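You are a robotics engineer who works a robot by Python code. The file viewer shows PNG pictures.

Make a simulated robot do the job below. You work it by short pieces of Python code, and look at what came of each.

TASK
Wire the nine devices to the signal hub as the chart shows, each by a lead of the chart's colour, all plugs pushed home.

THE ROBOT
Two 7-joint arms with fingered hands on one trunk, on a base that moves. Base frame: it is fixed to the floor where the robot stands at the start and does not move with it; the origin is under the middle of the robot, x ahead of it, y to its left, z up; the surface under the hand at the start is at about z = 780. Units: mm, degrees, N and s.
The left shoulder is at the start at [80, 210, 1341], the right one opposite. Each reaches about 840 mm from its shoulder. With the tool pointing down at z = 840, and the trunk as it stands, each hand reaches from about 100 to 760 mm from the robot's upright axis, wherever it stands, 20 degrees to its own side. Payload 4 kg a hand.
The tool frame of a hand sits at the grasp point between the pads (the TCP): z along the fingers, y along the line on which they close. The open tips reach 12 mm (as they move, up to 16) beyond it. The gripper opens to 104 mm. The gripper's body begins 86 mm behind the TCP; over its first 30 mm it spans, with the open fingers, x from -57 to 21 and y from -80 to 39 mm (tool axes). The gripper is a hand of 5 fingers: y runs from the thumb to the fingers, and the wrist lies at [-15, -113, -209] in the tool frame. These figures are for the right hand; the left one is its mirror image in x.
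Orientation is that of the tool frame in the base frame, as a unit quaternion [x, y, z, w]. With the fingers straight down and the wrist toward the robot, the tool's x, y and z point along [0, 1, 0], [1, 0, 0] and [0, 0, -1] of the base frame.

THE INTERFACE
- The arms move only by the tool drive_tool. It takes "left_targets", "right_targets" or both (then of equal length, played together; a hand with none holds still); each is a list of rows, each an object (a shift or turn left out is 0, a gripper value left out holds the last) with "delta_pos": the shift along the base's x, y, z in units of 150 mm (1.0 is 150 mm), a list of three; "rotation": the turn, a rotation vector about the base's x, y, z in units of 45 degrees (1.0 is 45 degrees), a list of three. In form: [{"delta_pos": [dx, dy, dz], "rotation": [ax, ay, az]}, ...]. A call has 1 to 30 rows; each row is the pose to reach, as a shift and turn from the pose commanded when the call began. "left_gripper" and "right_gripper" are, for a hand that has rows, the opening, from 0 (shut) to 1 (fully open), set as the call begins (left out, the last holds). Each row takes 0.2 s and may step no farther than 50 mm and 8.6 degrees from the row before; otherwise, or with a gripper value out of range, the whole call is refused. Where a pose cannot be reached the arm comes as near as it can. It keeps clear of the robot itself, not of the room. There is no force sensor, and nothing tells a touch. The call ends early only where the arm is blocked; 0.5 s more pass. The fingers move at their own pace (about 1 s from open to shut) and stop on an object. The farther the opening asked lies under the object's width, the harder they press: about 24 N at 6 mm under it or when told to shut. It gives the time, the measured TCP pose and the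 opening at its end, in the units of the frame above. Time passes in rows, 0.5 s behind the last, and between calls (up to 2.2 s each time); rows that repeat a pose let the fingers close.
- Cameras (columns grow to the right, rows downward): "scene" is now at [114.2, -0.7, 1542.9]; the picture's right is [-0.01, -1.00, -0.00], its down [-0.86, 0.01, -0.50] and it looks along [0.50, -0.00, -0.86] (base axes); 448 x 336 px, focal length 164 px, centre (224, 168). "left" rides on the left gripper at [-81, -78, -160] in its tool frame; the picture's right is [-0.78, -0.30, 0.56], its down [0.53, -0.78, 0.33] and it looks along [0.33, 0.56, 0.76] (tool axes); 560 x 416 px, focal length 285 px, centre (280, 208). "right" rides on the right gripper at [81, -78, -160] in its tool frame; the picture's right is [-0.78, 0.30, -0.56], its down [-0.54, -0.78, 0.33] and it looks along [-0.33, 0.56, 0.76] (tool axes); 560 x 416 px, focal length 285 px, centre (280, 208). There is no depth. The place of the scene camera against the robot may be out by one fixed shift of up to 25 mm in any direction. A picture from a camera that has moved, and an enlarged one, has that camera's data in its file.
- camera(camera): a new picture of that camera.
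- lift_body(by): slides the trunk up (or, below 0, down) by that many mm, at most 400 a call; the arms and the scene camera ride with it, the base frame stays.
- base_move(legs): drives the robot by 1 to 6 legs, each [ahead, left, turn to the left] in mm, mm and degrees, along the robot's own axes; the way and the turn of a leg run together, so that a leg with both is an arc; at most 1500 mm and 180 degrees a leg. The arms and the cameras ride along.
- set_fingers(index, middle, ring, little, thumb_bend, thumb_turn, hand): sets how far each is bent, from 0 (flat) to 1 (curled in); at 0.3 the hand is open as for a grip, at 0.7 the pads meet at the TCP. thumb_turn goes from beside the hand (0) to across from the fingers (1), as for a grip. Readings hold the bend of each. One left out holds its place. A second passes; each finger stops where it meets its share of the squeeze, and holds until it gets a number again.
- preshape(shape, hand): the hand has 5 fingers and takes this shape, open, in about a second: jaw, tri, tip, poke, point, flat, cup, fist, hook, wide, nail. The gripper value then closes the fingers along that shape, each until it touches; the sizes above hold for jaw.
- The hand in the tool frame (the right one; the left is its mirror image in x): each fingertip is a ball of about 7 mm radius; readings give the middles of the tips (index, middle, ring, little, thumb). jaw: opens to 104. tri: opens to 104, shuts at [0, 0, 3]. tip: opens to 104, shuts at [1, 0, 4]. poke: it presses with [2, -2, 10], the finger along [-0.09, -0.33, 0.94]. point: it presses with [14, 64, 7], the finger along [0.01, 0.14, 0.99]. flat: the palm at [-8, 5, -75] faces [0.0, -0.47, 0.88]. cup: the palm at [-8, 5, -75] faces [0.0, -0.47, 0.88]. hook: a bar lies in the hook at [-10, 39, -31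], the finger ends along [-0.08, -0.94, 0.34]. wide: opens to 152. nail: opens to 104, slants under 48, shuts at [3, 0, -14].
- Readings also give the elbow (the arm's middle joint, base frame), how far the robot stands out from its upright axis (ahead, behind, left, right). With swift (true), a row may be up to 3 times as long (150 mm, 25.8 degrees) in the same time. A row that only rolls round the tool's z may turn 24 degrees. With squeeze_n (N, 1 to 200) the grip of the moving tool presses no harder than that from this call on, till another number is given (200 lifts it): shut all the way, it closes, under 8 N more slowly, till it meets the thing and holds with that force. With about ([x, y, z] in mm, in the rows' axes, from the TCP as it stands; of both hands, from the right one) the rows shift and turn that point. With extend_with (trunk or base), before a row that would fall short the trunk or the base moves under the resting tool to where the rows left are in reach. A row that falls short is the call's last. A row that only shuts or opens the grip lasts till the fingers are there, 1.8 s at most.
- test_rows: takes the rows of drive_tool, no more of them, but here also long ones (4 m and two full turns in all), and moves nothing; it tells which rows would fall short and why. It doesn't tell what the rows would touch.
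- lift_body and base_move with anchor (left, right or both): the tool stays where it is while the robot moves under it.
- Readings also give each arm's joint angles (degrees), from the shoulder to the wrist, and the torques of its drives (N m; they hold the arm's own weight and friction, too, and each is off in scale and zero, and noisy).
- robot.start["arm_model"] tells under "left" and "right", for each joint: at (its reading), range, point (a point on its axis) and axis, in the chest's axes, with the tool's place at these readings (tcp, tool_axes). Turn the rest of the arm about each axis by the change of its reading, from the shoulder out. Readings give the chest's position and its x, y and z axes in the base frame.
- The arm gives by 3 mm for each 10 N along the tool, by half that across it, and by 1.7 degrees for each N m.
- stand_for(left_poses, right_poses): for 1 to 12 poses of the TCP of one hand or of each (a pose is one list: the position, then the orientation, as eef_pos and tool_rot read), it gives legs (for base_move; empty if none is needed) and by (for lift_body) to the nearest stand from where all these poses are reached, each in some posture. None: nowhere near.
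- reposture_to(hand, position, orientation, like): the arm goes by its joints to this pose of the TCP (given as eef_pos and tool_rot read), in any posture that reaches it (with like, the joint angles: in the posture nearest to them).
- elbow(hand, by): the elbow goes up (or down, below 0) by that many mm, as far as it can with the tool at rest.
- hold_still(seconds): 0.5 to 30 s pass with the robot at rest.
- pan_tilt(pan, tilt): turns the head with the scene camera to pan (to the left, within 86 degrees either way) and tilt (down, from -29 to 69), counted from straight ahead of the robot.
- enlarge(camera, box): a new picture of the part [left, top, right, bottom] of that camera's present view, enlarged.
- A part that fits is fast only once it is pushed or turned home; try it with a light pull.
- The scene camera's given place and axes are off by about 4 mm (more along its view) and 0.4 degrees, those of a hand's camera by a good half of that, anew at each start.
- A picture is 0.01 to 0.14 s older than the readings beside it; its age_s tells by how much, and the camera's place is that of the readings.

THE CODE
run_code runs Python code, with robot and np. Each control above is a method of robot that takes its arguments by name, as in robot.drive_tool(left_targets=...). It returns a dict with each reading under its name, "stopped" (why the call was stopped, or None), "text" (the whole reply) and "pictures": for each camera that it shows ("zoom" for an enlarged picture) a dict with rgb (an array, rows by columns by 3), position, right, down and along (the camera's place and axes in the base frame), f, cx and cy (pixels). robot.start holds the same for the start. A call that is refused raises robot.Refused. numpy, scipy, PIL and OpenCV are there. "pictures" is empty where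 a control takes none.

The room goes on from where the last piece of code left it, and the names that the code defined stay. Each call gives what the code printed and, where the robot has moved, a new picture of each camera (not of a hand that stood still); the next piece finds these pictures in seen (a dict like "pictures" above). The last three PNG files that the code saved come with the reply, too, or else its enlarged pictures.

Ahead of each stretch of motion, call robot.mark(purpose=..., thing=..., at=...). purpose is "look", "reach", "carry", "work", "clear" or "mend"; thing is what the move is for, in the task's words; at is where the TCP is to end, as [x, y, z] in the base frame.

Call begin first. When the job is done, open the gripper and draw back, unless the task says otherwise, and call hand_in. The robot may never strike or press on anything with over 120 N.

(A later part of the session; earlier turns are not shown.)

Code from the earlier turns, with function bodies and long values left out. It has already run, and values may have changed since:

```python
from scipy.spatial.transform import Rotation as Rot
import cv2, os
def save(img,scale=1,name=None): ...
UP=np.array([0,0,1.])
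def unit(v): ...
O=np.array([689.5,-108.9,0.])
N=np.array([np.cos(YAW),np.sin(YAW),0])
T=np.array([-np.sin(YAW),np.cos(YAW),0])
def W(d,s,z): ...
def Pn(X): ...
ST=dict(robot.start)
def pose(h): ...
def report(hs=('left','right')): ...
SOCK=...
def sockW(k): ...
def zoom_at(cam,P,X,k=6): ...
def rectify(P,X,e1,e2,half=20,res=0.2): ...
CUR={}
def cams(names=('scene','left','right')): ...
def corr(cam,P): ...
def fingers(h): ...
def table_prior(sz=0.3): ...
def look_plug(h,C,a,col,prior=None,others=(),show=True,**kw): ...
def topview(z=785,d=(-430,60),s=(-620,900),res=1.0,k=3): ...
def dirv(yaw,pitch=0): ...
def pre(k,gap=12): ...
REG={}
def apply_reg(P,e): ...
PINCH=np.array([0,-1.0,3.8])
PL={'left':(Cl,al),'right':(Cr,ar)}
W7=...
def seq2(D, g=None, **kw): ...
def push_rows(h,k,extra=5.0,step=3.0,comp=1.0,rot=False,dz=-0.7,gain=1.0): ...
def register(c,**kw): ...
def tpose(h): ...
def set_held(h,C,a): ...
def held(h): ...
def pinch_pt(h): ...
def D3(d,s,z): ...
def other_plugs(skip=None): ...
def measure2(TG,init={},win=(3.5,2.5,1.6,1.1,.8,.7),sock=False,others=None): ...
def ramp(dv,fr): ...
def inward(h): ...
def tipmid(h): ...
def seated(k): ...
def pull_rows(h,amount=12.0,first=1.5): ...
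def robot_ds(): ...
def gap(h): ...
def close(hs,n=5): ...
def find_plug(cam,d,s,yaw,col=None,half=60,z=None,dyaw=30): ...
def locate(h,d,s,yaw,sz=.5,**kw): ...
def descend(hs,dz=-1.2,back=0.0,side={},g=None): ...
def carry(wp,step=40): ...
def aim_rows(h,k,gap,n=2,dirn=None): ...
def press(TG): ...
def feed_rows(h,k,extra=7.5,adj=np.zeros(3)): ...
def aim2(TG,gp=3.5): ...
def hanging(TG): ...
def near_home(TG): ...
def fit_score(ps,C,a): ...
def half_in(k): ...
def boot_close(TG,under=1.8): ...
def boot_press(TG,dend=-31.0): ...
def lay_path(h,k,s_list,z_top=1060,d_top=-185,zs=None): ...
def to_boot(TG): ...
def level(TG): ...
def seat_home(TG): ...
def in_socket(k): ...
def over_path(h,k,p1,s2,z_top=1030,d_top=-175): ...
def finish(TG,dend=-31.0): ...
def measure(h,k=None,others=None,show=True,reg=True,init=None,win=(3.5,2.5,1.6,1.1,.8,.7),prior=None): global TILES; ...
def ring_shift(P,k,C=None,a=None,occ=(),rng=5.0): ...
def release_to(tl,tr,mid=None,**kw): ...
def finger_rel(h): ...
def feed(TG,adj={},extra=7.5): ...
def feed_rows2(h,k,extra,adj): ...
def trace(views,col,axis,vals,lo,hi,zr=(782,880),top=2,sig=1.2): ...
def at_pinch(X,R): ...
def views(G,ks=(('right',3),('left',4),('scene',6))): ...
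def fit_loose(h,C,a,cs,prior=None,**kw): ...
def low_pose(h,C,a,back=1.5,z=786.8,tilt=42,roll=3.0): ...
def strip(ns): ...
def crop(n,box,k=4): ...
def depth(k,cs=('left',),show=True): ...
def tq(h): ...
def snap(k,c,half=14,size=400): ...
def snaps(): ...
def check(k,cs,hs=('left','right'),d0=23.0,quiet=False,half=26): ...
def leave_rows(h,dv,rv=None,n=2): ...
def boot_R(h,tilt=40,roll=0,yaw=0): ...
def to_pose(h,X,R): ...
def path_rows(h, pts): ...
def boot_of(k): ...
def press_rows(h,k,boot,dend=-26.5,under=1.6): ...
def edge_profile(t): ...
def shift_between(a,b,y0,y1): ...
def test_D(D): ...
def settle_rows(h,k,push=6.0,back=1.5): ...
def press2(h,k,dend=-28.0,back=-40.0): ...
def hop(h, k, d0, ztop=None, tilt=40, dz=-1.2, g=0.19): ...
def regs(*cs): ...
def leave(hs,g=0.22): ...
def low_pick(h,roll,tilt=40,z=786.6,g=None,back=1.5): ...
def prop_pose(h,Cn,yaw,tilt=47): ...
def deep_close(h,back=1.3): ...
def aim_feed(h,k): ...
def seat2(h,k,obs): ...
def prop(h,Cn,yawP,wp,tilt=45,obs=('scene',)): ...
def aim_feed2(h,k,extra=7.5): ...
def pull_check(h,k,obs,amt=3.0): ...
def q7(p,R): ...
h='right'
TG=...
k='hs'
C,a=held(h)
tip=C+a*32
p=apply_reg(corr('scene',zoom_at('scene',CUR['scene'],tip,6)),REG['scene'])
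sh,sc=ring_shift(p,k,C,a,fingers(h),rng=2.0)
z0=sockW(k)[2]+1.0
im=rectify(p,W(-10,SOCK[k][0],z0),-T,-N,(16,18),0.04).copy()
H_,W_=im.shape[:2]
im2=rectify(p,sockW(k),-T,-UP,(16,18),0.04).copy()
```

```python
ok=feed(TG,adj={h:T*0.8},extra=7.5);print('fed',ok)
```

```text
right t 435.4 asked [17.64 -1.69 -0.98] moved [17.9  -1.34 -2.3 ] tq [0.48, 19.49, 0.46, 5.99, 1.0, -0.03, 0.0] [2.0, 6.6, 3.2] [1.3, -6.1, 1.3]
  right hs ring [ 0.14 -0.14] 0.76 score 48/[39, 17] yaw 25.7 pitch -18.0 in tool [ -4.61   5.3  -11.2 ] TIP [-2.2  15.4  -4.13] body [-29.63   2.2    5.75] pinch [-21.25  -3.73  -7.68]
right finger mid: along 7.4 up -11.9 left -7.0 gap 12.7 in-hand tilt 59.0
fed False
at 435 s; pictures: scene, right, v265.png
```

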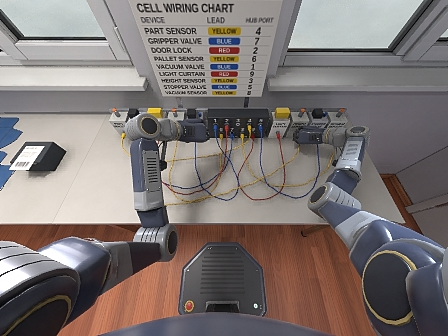

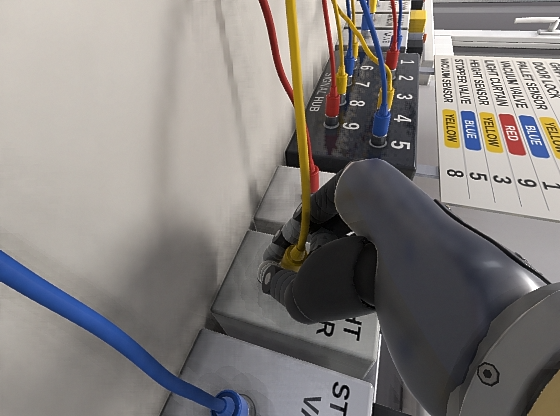

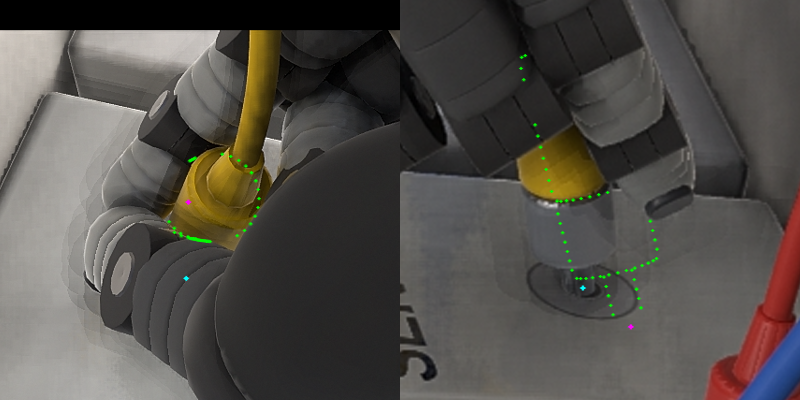

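```python
best=None
for pt in (-6,-12,-17):
    a0=dirv(0,pt);measure2(TG,init={h:(sockW(k)+N*2.8-a0*32,a0)},win=(2.5,1.9,1.6,1.1,.8,.7))
```

```text
right hs ring [ 0.25 -0.09] 0.73 score 57/[45, 25] yaw 19.3 pitch -10.8 in tool [ -5.62   3.99 -11.03] TIP [ 0.91 11.31  0.38] body [-28.76   0.95   6.39] pinch [-21.25  -3.73  -7.68]
  right hs ring [ 0.24 -0.08] 0.73 score 48/[44, 24] yaw 14.8 pitch -13.4 in tool [ -5.5    6.88 -13.3 ] TIP [-0.58 11.68  0.39] body [-30.68   3.74   7.81] pinch [-21.25  -3.73  -7.68]
  right hs ring [ 0.16 -0.06] 0.72 score 50/[20, 40] yaw -1.8 pitch -13.4 in tool [ -6.56   2.95 -12.23] TIP [ 2.14 -1.06  0.47] body [-28.97  -0.11   7.9 ] pinch [-21.25  -3.73  -7.68]
at 435 s; pictures: v266.png, v267.png, v268.png
```

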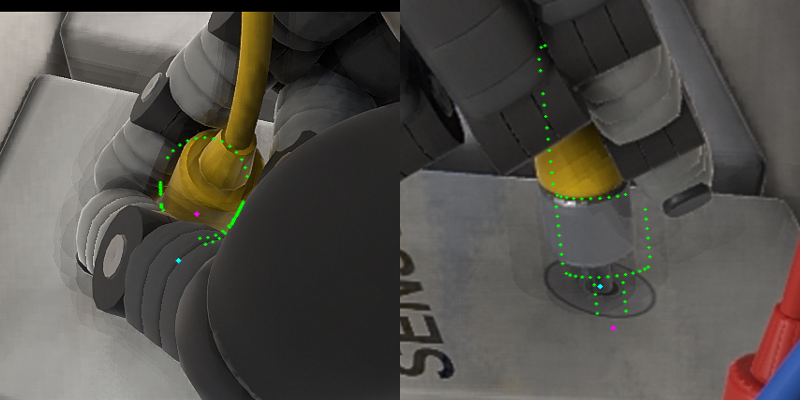

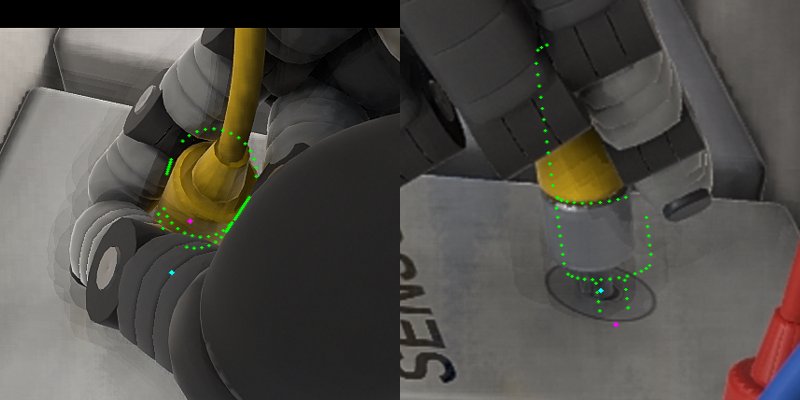

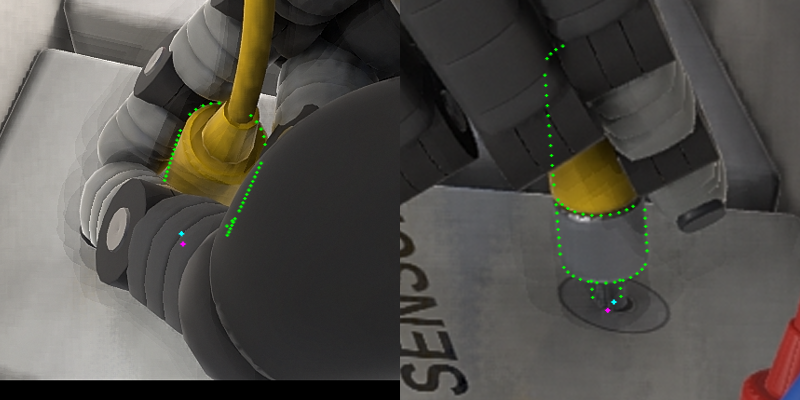

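```python
robot.mark(purpose='mend',thing='yellow plug at the height sensor: grip it anew',at=(sockW(k)+D3(-28,0,-14)).tolist())
seq2({h:([D3(0,1,-4),D3(0,2,-9),D3(0,2.5,-13),D3(0,2.5,-16)],None)})
a0=dirv(0,18);measure2(TG,init={h:(sockW(k)+N*1.8-a0*32,a0)},win=W7)
```

```text
right t 436.9 asked [  0.    2.5 -16. ] moved [  0.27   1.56 -15.3 ] tq [0.27, 19.83, 1.2, 6.09, 0.97, -0.16, 0.15] [1.8, 4.8, 3.4] [-0.4, -5.1, 2.6]
  right hs ring [ 0.27 -0.12] 0.68 score 60/[66, 5] yaw 26.5 pitch -6.8 in tool [ -6.43   8.53 -10.77] TIP [  0.42  21.28 -12.28] body [-28.     7.08  -8.5 ] pinch [-20.98  -2.17 -22.98]
at 437 s; pictures: scene, right, v269.png
```

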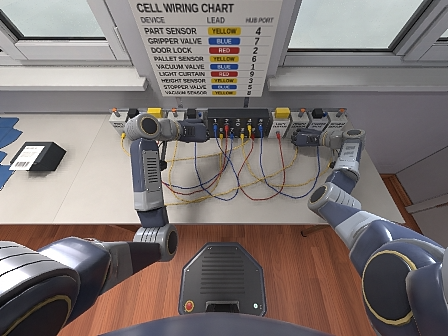

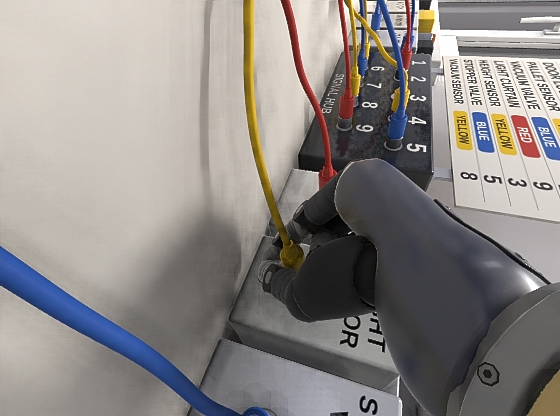

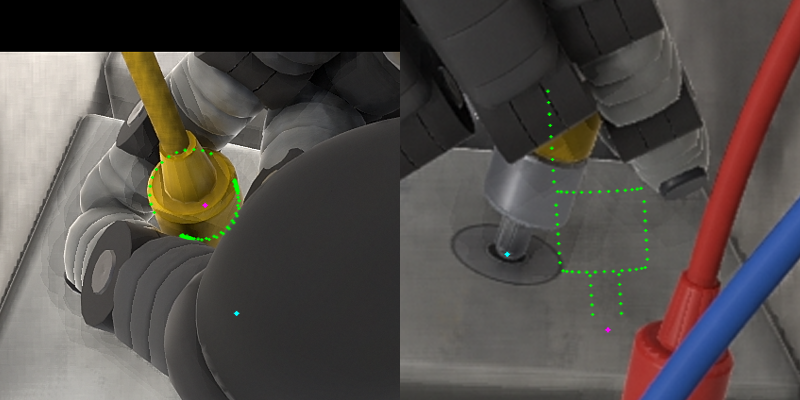

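```python
import inspect
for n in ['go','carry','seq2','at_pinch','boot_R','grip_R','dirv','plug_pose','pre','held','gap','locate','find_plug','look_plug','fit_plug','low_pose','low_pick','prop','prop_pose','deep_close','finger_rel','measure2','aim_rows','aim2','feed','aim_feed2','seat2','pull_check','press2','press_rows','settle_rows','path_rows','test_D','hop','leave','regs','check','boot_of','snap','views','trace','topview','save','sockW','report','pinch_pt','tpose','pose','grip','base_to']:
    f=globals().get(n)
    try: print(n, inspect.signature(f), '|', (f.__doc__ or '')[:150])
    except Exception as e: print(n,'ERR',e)
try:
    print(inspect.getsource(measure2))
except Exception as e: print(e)
report()
```

```text
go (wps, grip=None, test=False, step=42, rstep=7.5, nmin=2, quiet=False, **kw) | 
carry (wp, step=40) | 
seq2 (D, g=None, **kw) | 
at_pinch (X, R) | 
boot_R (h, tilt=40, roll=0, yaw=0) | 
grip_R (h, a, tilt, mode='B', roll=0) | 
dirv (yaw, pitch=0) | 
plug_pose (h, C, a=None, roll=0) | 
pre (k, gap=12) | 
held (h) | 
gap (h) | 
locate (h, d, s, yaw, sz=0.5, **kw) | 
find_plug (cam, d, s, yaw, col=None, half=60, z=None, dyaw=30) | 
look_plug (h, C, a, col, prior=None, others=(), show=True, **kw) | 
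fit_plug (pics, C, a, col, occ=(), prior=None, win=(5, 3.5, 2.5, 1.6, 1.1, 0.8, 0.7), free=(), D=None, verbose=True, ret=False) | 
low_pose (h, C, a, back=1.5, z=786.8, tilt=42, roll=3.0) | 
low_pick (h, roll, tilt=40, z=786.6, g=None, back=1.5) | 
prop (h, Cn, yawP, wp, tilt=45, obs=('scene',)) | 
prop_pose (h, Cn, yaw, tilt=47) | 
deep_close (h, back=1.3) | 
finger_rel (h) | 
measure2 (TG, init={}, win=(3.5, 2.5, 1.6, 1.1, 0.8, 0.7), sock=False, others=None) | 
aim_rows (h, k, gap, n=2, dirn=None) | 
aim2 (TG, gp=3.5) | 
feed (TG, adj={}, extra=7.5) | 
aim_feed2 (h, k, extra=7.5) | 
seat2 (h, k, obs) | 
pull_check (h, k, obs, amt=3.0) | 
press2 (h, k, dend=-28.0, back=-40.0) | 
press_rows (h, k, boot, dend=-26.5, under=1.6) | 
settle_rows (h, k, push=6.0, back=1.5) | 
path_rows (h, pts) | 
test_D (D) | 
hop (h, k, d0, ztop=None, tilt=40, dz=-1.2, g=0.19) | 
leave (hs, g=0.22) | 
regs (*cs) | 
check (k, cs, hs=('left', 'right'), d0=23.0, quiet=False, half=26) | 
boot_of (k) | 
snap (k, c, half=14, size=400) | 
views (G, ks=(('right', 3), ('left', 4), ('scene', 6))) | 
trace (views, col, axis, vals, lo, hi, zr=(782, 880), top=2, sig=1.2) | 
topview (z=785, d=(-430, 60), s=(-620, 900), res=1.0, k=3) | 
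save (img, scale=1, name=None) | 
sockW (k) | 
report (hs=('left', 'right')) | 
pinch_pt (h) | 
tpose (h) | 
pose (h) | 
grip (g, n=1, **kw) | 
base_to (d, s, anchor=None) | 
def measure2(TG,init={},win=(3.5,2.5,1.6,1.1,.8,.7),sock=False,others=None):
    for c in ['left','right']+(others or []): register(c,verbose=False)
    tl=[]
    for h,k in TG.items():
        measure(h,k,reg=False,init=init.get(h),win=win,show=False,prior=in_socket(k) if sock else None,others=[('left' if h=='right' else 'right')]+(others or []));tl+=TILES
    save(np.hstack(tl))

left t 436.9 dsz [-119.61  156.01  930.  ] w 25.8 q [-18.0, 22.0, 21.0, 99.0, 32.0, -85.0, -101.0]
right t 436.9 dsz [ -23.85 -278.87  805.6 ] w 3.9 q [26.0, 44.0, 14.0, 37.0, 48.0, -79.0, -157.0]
at 437 s; pictures: none, as the robot has not moved
```

```python
regs('left','right','scene')
V=views(sockW('hs')-N*25,ks=(('right',3),('left',6),('scene',6)))
for c in V: save(V[c])
```

```text
at 437 s; pictures: v270.png, v271.png, v272.png
```

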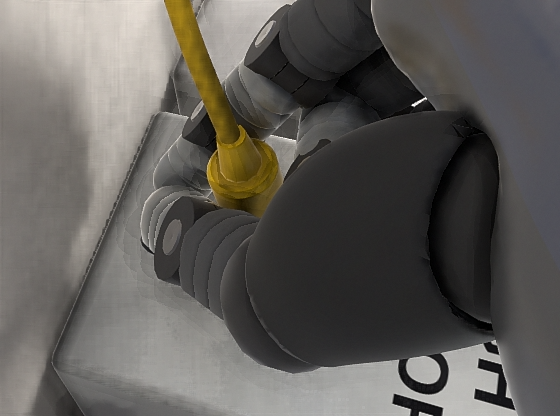

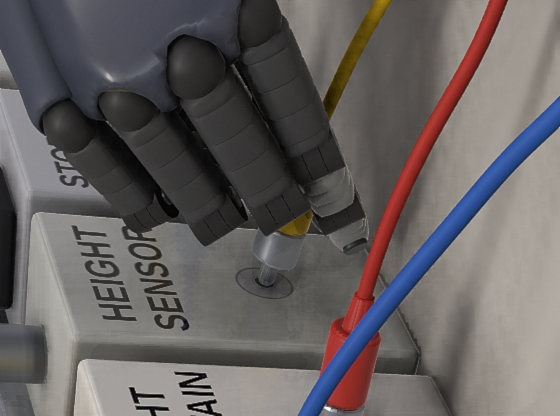

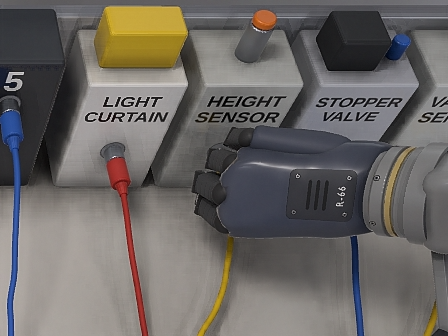

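```python
h='right';k='hs';TG={h:k};COL='yellow'
def tipin(C,a):
    e=C+a*32-sockW(k);return [e@T/0.5,e@UP/0.8]
for pit in (10,18,26):
    a0=dirv(0,pit);measure(h,k,reg=False,init=(sockW(k)+N*1.5-a0*32,a0),win=(2.5,1.9,1.6,1.1,.8,.7),prior=tipin,others=['left'],show=True)
finger_rel(h)
p,R=tpose(h);F=np.array(ST[h+'_fingertips']);print([Pn(p+R@F[i])-Pn(sockW(k)) for i in range(5)],np.degrees(np.arcsin(R[:,2]@N)))
```

```text
right hs ring [ 0.29 -0.12] 0.67 score 50/[20, 40] yaw -1.6 pitch 9.1 in tool [ -6.36   2.59 -15.83] TIP [ 0.11  0.11 -0.09] body [-31.48   0.96  -5.13] pinch [-20.98  -2.17 -22.98]
  right hs ring [ 0.27 -0.12] 0.67 score 52/[20, 40] yaw -1.6 pitch 9.2 in tool [ -6.4   2.6 -15.8] TIP [ 0.14  0.07 -0.  ] body [-31.44   0.97  -5.12] pinch [-20.98  -2.17 -22.98]
  right hs ring [ 0.21 -0.13] 0.65 score 49/[20, 39] yaw -1.6 pitch 9.5 in tool [ -6.42   2.64 -15.86] TIP [0.08 0.13 0.19] body [-31.47   1.01  -5.07] pinch [-20.98  -2.17 -22.98]
right finger mid: along 6.4 up -19.2 left -2.1 gap 9.9 in-hand tilt 38.3
[array([-22.79,   3.54, -24.08]), array([-59.9 ,  -5.1 ,  23.64]), array([-53.69,  -7.98,  40.83]), array([-50.51,  -7.85,  53.17]), array([-21.39,  -6.29, -21.86])] 47.88865255565047
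at 437 s; pictures: v273.png, v274.png, v275.png
```

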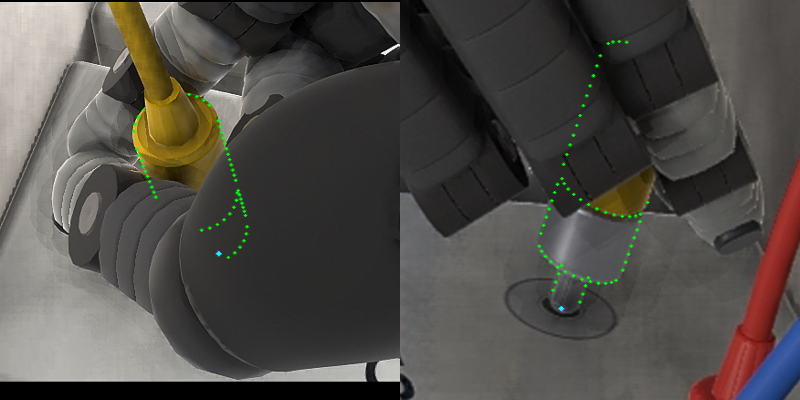

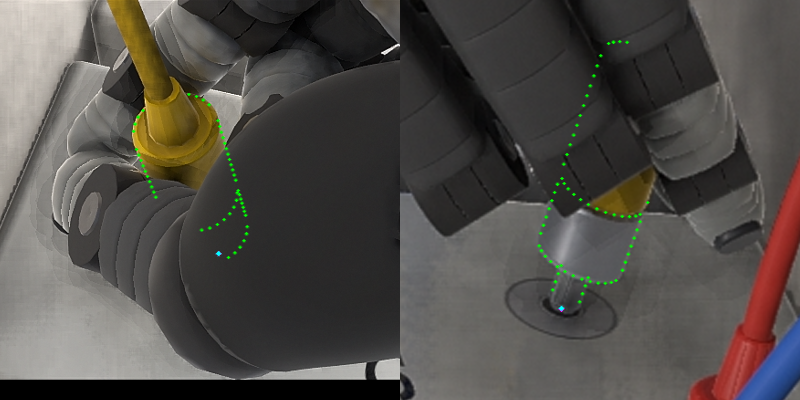

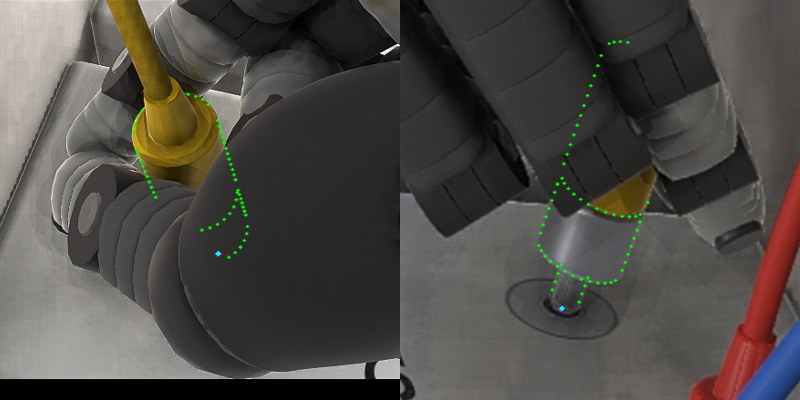

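```python
robot.mark(purpose='mend',thing='yellow plug into HEIGHT SENSOR',at=(sockW(k)+D3(-17,-3,-18)).tolist())
seq2({h:([D3(1.0,-0.4,2.2),D3(2.6,-0.8,4.2),D3(4.6,-1.0,5.0)],None)})
regs('left','right')
a0=dirv(0,3);measure(h,k,reg=False,init=(sockW(k)+N*3-a0*32,a0),win=(3.5,2.5,1.9,1.6,1.1,.8,.7),prior=tipin,others=['left'],show=True);finger_rel(h)
V=views(sockW('hs')-N*25,ks=(('left',6),));save(V['left'])
```

```text
right t 437.8 asked [ 4.6 -1.   5. ] moved [4.37 0.56 5.5 ] tq [0.65, 20.11, 0.88, 6.18, 1.02, 0.01, 0.02] [1.8, 4.8, 3.4] [-0.4, -5.1, 2.6]
  right hs ring [ 0.24 -0.11] 0.66 score 49/[28, 27] yaw -1.0 pitch 2.1 in tool [ -2.18   1.99 -18.21] TIP [0.32 0.13 0.05] body [-31.65   0.67  -1.14] pinch [-16.62  -1.61 -17.48]
right finger mid: along 13.3 up -16.8 left -1.3 gap 9.9 in-hand tilt 45.7
at 438 s; pictures: scene, right, v276.png, v277.png
```

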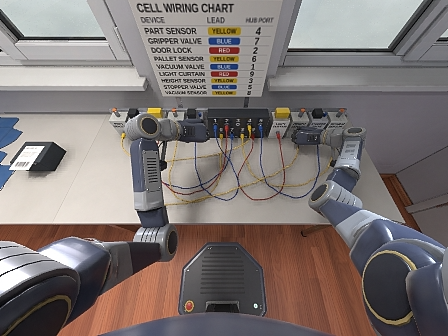

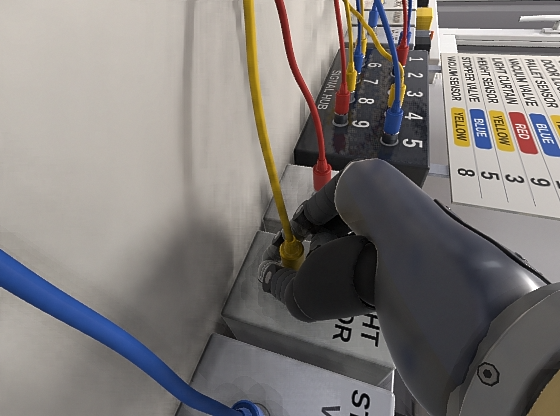

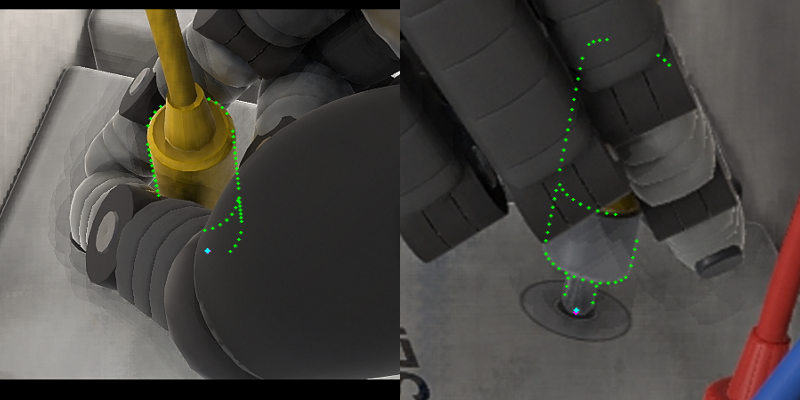

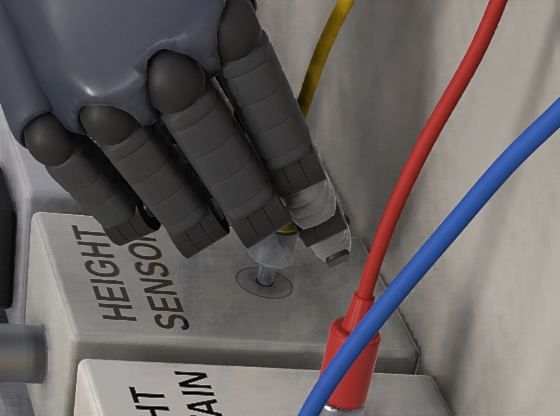

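```python
print(ST['left_width'],gap('left'))
def sink(g,dz,dd,dt,ds=0):
    C,a=held(h);p,R=tpose(h);piv=C-a*2-UP*4
    rv=T*np.radians(dt);Q=Rot.from_rotvec(rv).as_matrix();dv=piv+Q@(p-piv)-p+D3(dd,ds,dz)
    print('new tilt',np.degrees(np.arcsin((Q@R)[:,2]@N)))
    n=max(1,int(np.ceil(abs(dt)/6)))
    seq2({h:([dv*(i+1)/n for i in range(n)],[rv*(i+1)/n for i in range(n)])},g=g,squeeze_n=10)
    regs('left','right');a0=dirv(0,3)
    measure(h,k,reg=False,init=(sockW(k)+N*0.8-a0*32,a0),win=(3.5,2.5,1.9,1.6,1.1,.8,.7),prior=tipin,others=['left'],show=True);finger_rel(h);print(ST[h+'_width'])
p,R=tpose(h);print(np.degrees(np.arcsin((Rot.from_rotvec(T*np.radians(10)).as_matrix()@R)[:,2]@N)))
```

```text
25.8 39.1
37.90087859871269
at 438 s; pictures: none, as the robot has not moved
```

```python
robot.mark(purpose='mend',thing='re-grip the yellow plug at HEIGHT SENSOR',at=(sockW(k)+D3(-20,0,-13)).tolist())
sink(0.07,6.0,0.5,10,ds=1.0)
```

```text
new tilt 37.90087859871269
right t 438.7 asked [-1.4   1.    3.69] moved [-0.93  0.16  4.  ] tq [1.26, 20.58, 0.7, 5.59, 0.92, -0.2, 0.12] [1.4, 10.5, 4.4] [-0.5, -11.7, 3.1]
  right hs ring [ 0.58 -0.16] 0.55 score 67/[65, 16] yaw -2.6 pitch 14.4 in tool [ 6.09  2.72 -9.59] TIP [-0.29  0.16  0.78] body [-31.26   1.57  -7.16] pinch [-18.03  -1.47 -13.93]
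right finger mid: along 10.8 up -10.0 left -2.1 gap 22.2 in-hand tilt 23.6
7.0
at 439 s; pictures: scene, right, v278.png
```

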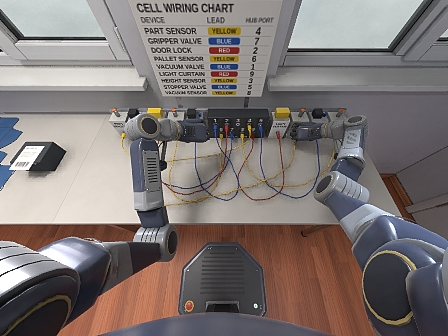

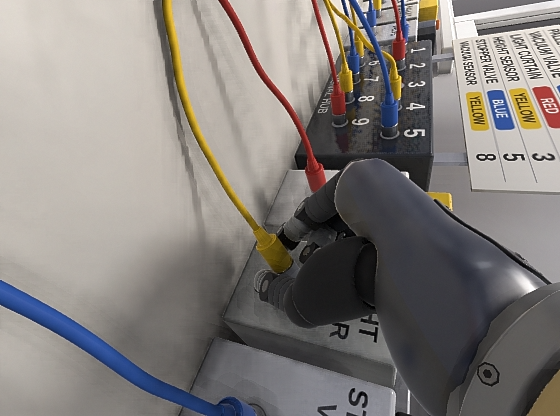

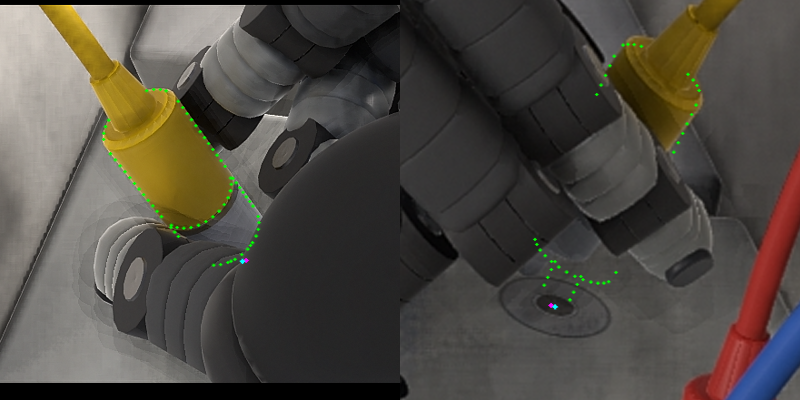

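```python
C0,a0=held(h)
for pit in (18,26,34):
    a0=dirv(-2,pit);measure(h,k,reg=False,init=(C0+UP*1,a0),win=(3.5,2.5,1.9,1.6,1.1,.8,.7),others=['left'],show=pit!=18);finger_rel(h)
V=views(sockW('hs')-N*25,ks=(('left',6),));save(V['left'])
```

```text
right hs ring [ 0.56 -0.18] 0.56 score 75/[59, 34] yaw -8.2 pitch 19.3 in tool [  6.68   2.28 -10.54] TIP [-2.4  -3.24  3.82] body [-32.29   1.08  -6.78] pinch [-18.03  -1.47 -13.93]
right finger mid: along 10.8 up -11.6 left -0.2 gap 22.2 in-hand tilt 18.1
  right hs ring [ 0.47 -0.07] 0.67 score 74/[55, 34] yaw -13.4 pitch 24.4 in tool [  6.88   2.03 -11.04] TIP [-4.39 -5.96  6.7 ] body [-32.74   0.8   -6.51] pinch [-18.03  -1.47 -13.93]
right finger mid: along 9.9 up -12.9 left 1.5 gap 22.2 in-hand tilt 12.4
  right hs ring [ 0.62 -0.1 ] 0.59 score 72/[59, 28] yaw -7.9 pitch 19.4 in tool [  6.69   2.31 -10.51] TIP [-2.39 -3.04  3.85] body [-32.28   1.1   -6.8 ] pinch [-18.03  -1.47 -13.93]
right finger mid: along 10.8 up -11.6 left -0.3 gap 22.2 in-hand tilt 18.1
at 439 s; pictures: v279.png, v280.png, v281.png
```

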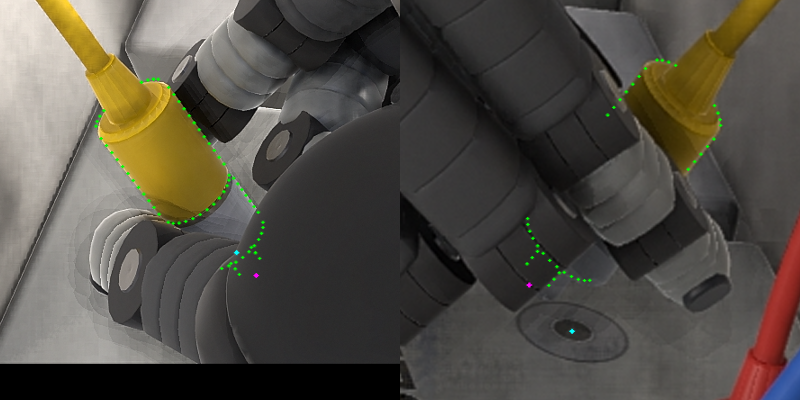

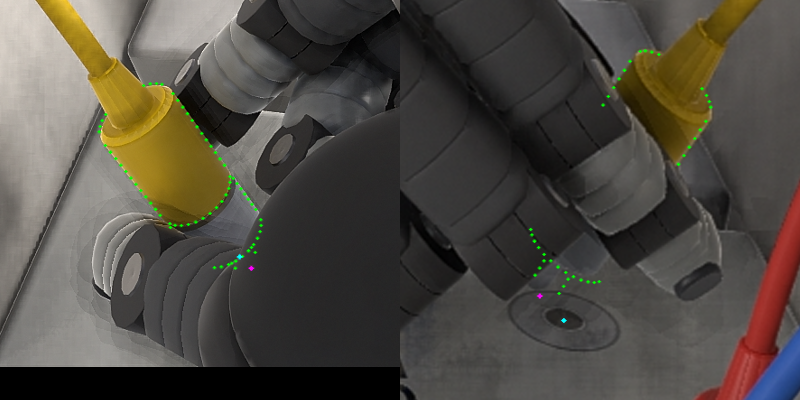

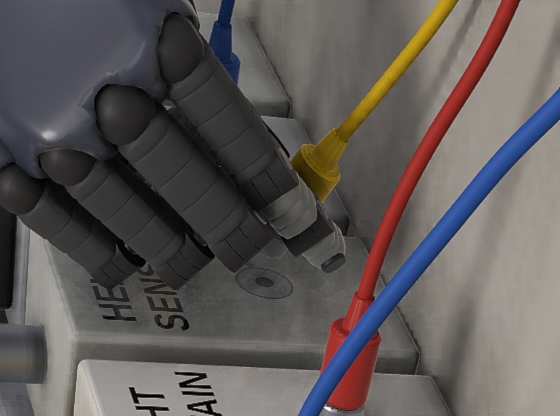

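```python
regs('scene')
save(topview(z=785,d=(-430,40),s=(-560,140),res=0.7,k=4))
save(topview(z=785,d=(-430,40),s=(0,700),res=0.7,k=4))
cams(['left']);save(CUR['left'],1.5)
```

```text
at 439 s; pictures: v282.png, v283.png, v284.png
```

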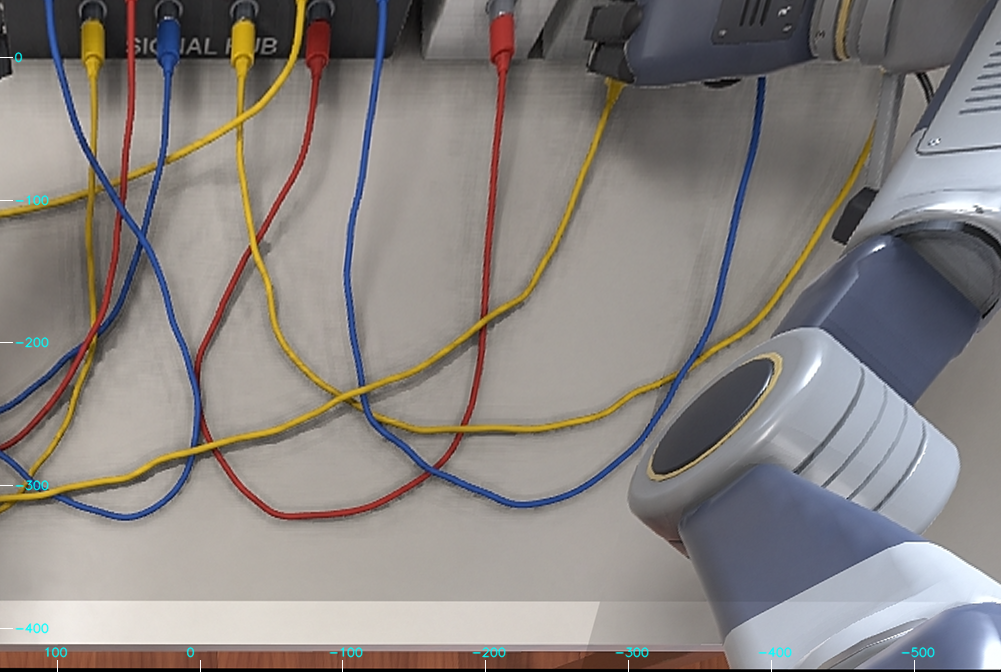

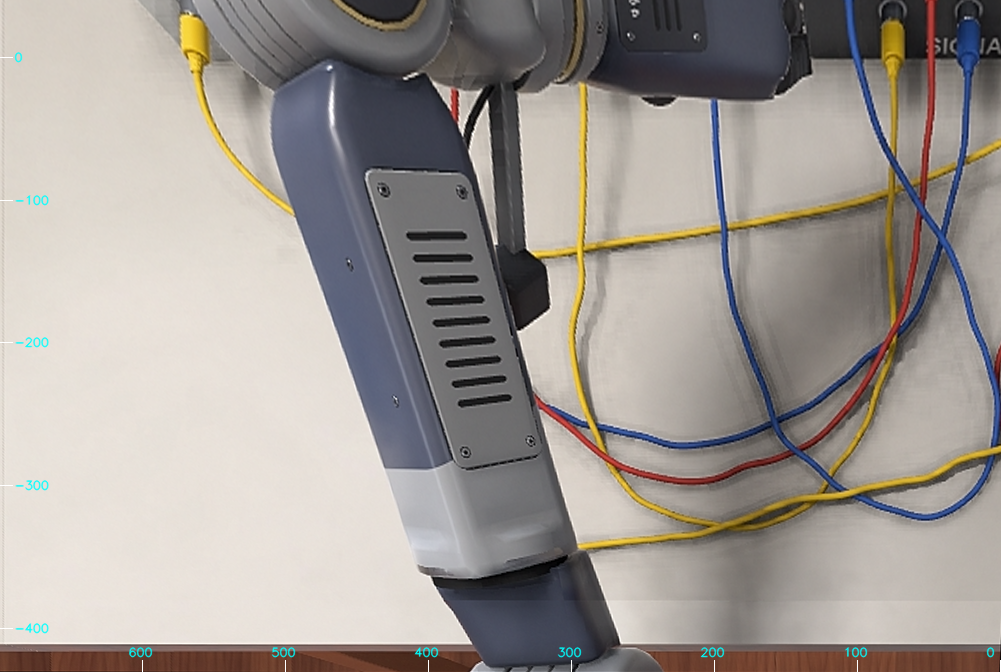

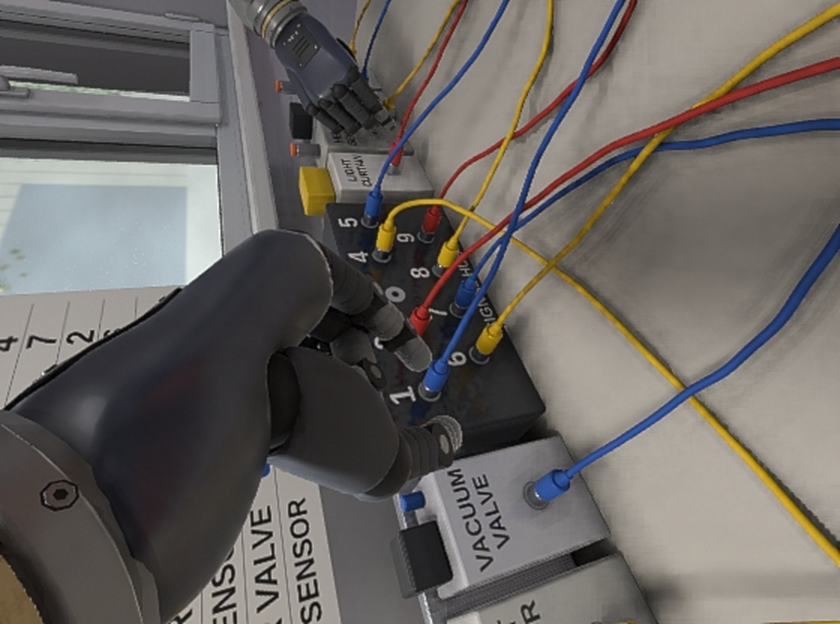

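```python
p,R=pose(h);X0=p+R@PINCH;print(Pn(X0),Pn(pinch_pt(h)),PINCH)
R1=boot_R(h,42,0,yaw=-6);X1=W(-38,Pn(X0)[1]+3,787.8)
robot.mark(purpose='mend',thing='set the yellow plug on the table to grip it anew',at=X1.tolist())
dv=X1-R1@PINCH-p;rv=Rot.from_matrix(R1@R.T).as_rotvec();print(Pn(O+dv),np.degrees(rv))
fr=[(.15,.08),(.4,.3),(.65,.58),(.87,.85),(1,1)]
seq2({h:([(dv-UP*dv[2])*a_+UP*dv[2]*b_ for a_,b_ in fr],[rv*b_ for a_,b_ in fr])})
regs('left','right')
V=views(X1+UP*8,ks=(('right',3),('left',6)));save(V['right']);save(V['left'])
C,a=held(h);measure(h,None,reg=False,init=(C,unit(a-UP*0.1)),win=W7,others=['left']);finger_rel(h);print(Pn(held(h)[0]),Pn(pinch_pt(h)))
```

```text
[ -18.03 -279.03  812.11] [ -18.03 -279.03  812.11] [ 0.  -1.   3.8]
[-20.     3.38 -24.48] [-0.52 -3.86 -9.06]
right t 440.3 asked [-20.     3.38 -24.48] moved [-20.63   3.36 -23.2 ] tq [0.46, 15.74, 0.09, 5.38, 0.58, -0.27, 0.2] [1.4, 10.5, 4.4] [-0.5, -11.7, 3.1]
  right None score 70/[53, 31] yaw -8.1 pitch 8.2 in tool [  3.67   0.41 -10.36] 
right finger mid: along 10.6 up -9.9 left -0.5 gap 22.2 in-hand tilt 33.8
[ -50.63 -273.41  797.14] [ -38.63 -276.03  789.07]
at 440 s; pictures: scene, right, v285.png, v286.png, v287.png
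```

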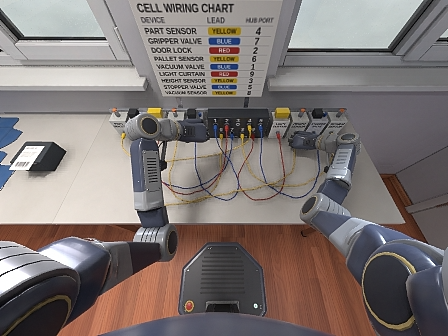

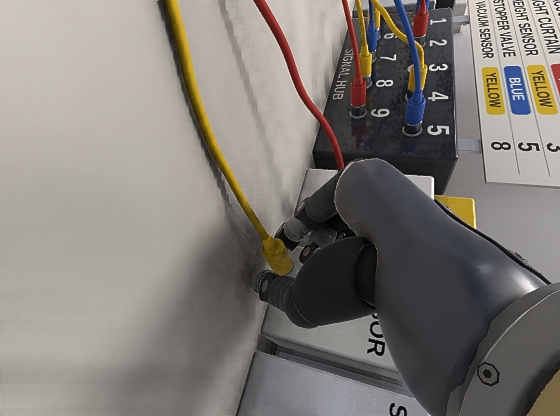

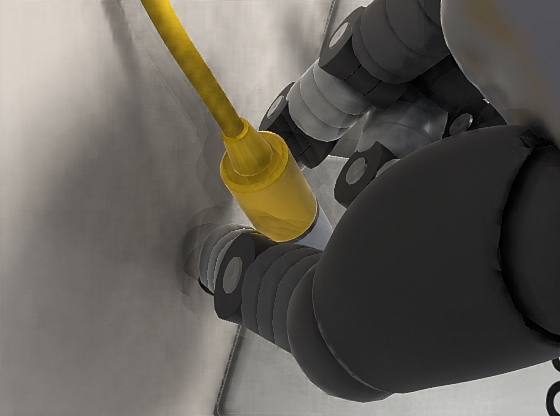

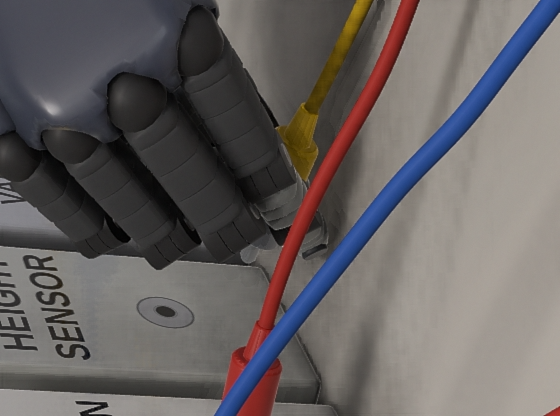

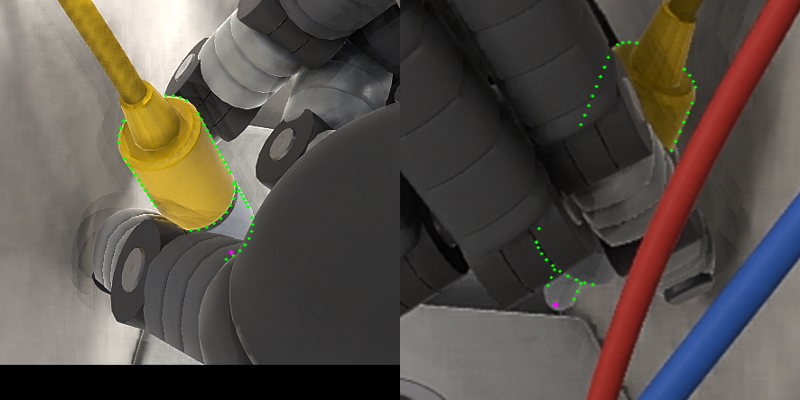

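```python
seq2({h:([UP*2.0],None)},g=0.125,squeeze_n=10)
regs('left','right')
C,a=held(h);measure(h,None,reg=False,init=(C-UP*4,unit(a)),win=W7,others=['left']);finger_rel(h);print(Pn(held(h)[0]),Pn(pinch_pt(h)),ST[h+'_width'])
```

```text
right t 441.0 asked [0. 0. 2.] moved [-0.17 -0.23 -0.4 ] tq [0.15, 18.79, 0.0, 6.86, 0.94, -0.04, 0.05] [-0.3, 14.9, 4.7] [-0.3, -15.1, 3.3]
  right None score 72/[63, 18] yaw -7.8 pitch 0.3 in tool [ 7.55  2.21 -3.24] 
right finger mid: along 10.7 up -0.2 left -2.0 gap 30.0 in-hand tilt 41.7
[ -48.73 -272.01  788.86] [ -38.79 -276.26  788.67] 14.0
at 441 s; pictures: scene, right, v288.png
```

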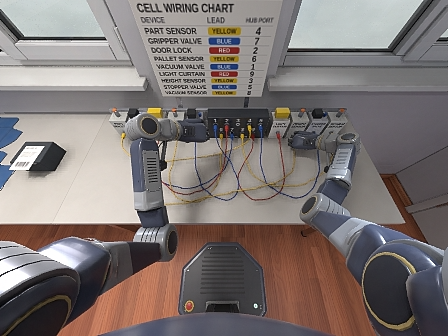

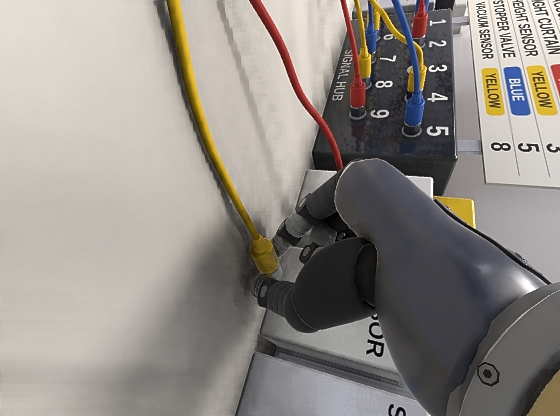

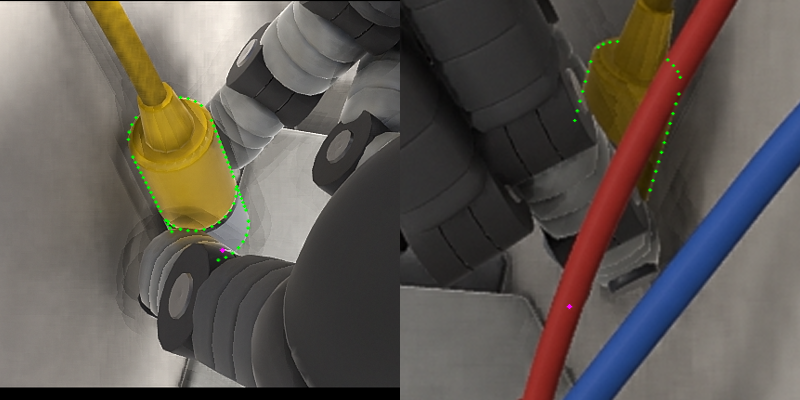

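```python
C,a=held(h);C=C+(pose(h)[0]-tpose(h)[0])
C,a,tl=look_plug(h,C,a,COL,prior=table_prior(0.5));PL[h]=(C,a)
p1,R1=low_pose(h,C,a,back=1.0,z=786.8,tilt=42,roll=0);p,R=pose(h);dv=p1-p;rv=Rot.from_matrix(R1@R.T).as_rotvec();print(Pn(O+dv),np.degrees(rv))
robot.mark(purpose='mend',thing='grip the yellow plug anew by its body',at=p1.tolist())
hz=dv-UP*dv[2]
seq2({h:([hz*.2+UP*1.5,hz*.75+UP*1.5,hz+UP*(dv[2]-0.8)],[rv*.2,rv*.7,rv])},g=0.2,squeeze_n=10)
C,a,tl=look_plug(h,C,a,COL,prior=table_prior(0.5));PL[h]=(C,a);print('pinch-plug',Pn(pinch_pt(h))-Pn(C));save(np.hstack(tl))
```

```text
fit n [63] rms 0.44 C [ -47.99 -271.78  788.59] yaw -7.4 pitch 0.0 sd [0.8  0.17 0.32 0.21 0.15] {}
  in tool [ 7.2   2.52 -2.56] axis [-0.743, -0.026, 0.669] tips [-0.3 14.9  4.7] [ -0.3 -15.1   3.3]
[-10.15   4.68  -1.88] [-0.24  0.09 -1.52]
right t 442.0 asked [-10.15   4.68  -2.68] moved [-9.4   5.36  0.2 ] tq [0.62, 16.18, 0.2, 4.97, 0.56, -0.03, 0.07] [-0.2, 18.0, 3.9] [-0.3, -18.6, 3.1]
fit n [47] rms 0.34 C [ -48.29 -273.65  788.28] yaw -8.6 pitch -0.2 sd [0.89 0.16 0.34 0.25 0.15] {}
  in tool [ 0.21 -3.64  4.44] axis [-0.739, -0.021, 0.674] tips [-0.2 18.   3.9] [ -0.3 -18.6   3.1]
pinch-plug [0.06 2.65 0.6 ]
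at 442 s; pictures: scene, right, v289.png
```

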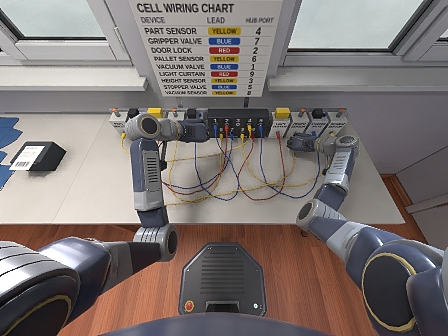

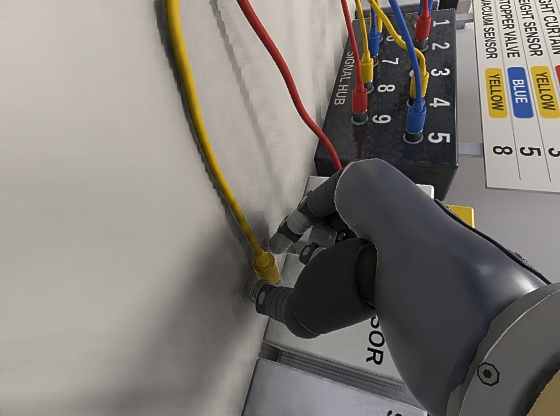

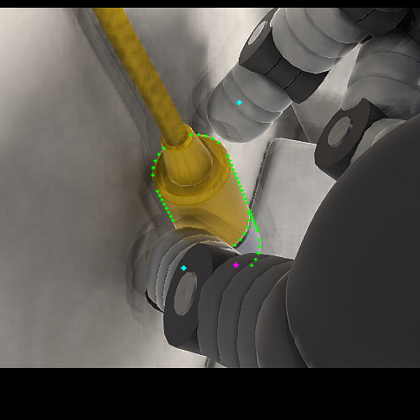

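```python
dv=D3(-0.8,-2.2,0)
seq2({h:([dv,dv,dv],None)},g=0,squeeze_n=10);print(gap(h))
regs('left','right');C,a=PL[h]
measure(h,None,reg=False,init=(C+(tpose(h)[0]-pose(h)[0]),a),win=W7,others=['left']);finger_rel(h);print(Pn(held(h)[0]),Pn(pinch_pt(h)),ST[h+'_width'])
```

```text
right t 443.1 asked [-0.8 -2.2  0. ] moved [-0.83 -1.85  1.1 ] tq [1.04, 14.7, 1.34, 4.94, 0.25, 0.06, 0.14] [1.0, 11.6, 5.1] [-0.2, -13.6, 3.3]
25.2
  right None score 52/[39, 20] yaw -8.1 pitch -0.0 in tool [-0.6   0.15  6.81] 
right finger mid: along -2.5 up 1.3 left -1.2 gap 25.2 in-hand tilt 42.2
[ -46.47 -272.01  788.15] [ -49.06 -272.83  789.99] 6.6
at 443 s; pictures: scene, right, v290.png
```

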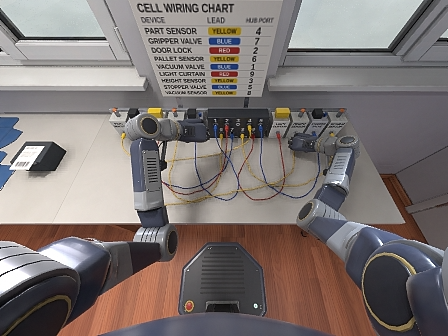

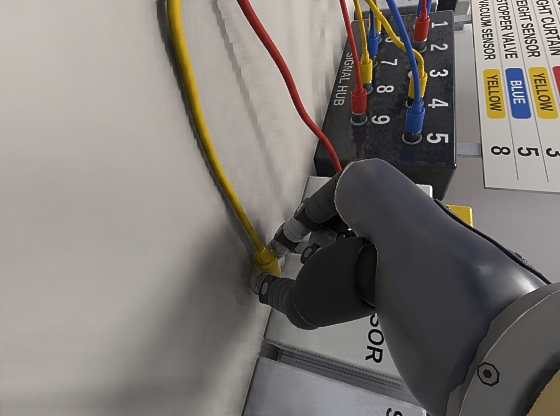

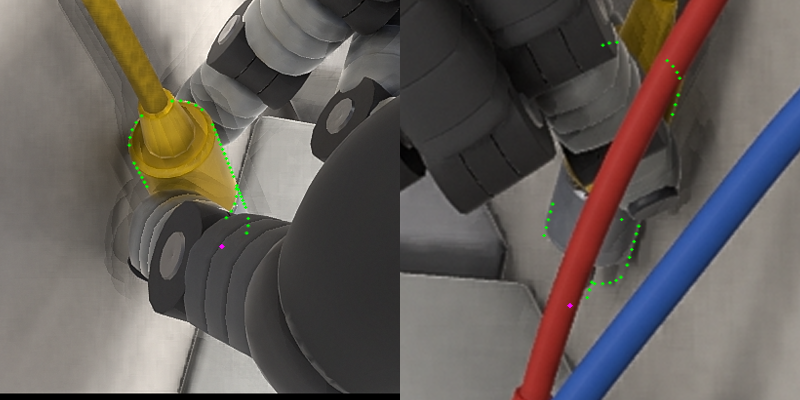

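```python
robot.mark(purpose='carry',thing='yellow plug to HEIGHT SENSOR',at=pre(k,5).tolist())
P,Vr=aim_rows(h,k,5.0,n=5,dirn=dirv(0,1))
seq2({h:(P,Vr)});measure2(TG,win=W7);finger_rel(h)
```

```text
right t 444.6 asked [ 9.37 -6.26 37.24] moved [ 8.45 -6.41 34.6 ] tq [0.62, 18.38, 0.57, 6.37, 0.91, -0.04, 0.09] [1.0, 11.6, 5.1] [-0.2, -13.6, 3.3]
  right hs ring [0.55 0.24] 0.82 score 65/[38, 38] yaw -0.9 pitch 0.6 in tool [ 1.53 -1.26  4.83] TIP [-8.83 -2.07 -2.89] body [-40.83  -1.59  -3.23] pinch [-40.41  -1.33  -1.43]
right finger mid: along 0.4 up 1.2 left 0.3 gap 25.2 in-hand tilt 42.3
at 445 s; pictures: scene, right, v291.png
```

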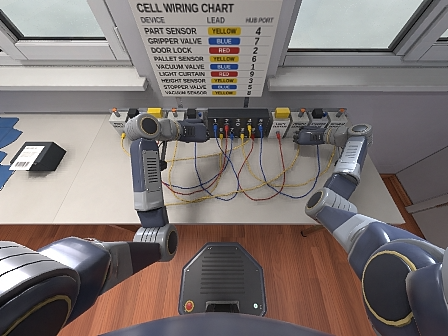

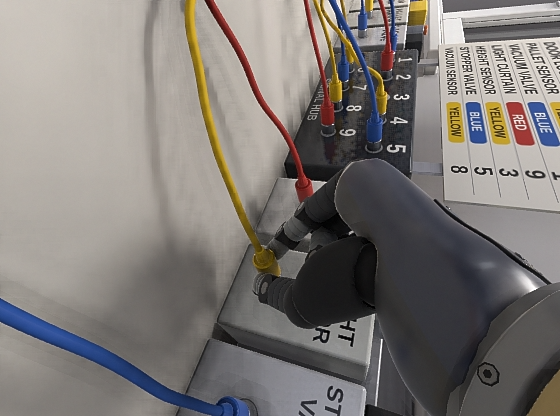

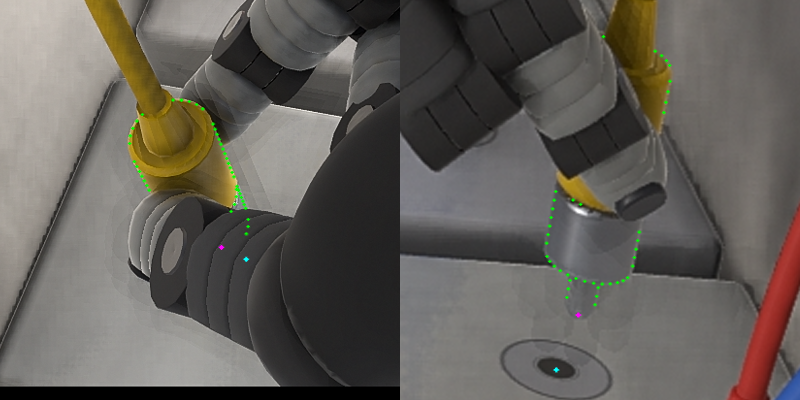

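```python
robot.mark(purpose='work',thing='yellow plug into HEIGHT SENSOR',at=(sockW(k)-N*27).tolist())
seq2({h:aim_rows(h,k,2.2,dirn=dirv(0,1))});measure2(TG);finger_rel(h)
```

```text
right t 445.4 asked [6.58 1.56 2.65] moved [ 7.31 -0.21  1.8 ] tq [0.58, 19.89, 0.84, 5.66, 0.97, -0.03, 0.09] [1.0, 11.6, 5.1] [-0.2, -13.6, 3.3]
  right hs ring [0.44 0.07] 0.74 score 68/[39, 40] yaw 1.1 pitch 0.9 in tool [ 1.03 -0.58  4.8 ] TIP [-1.15 -0.45 -0.51] body [-33.14  -1.07  -1.04] pinch [-33.06  -1.49   0.39]
right finger mid: along 0.1 up 0.9 left -0.4 gap 25.2 in-hand tilt 42.5
at 445 s; pictures: scene, right, v292.png
```

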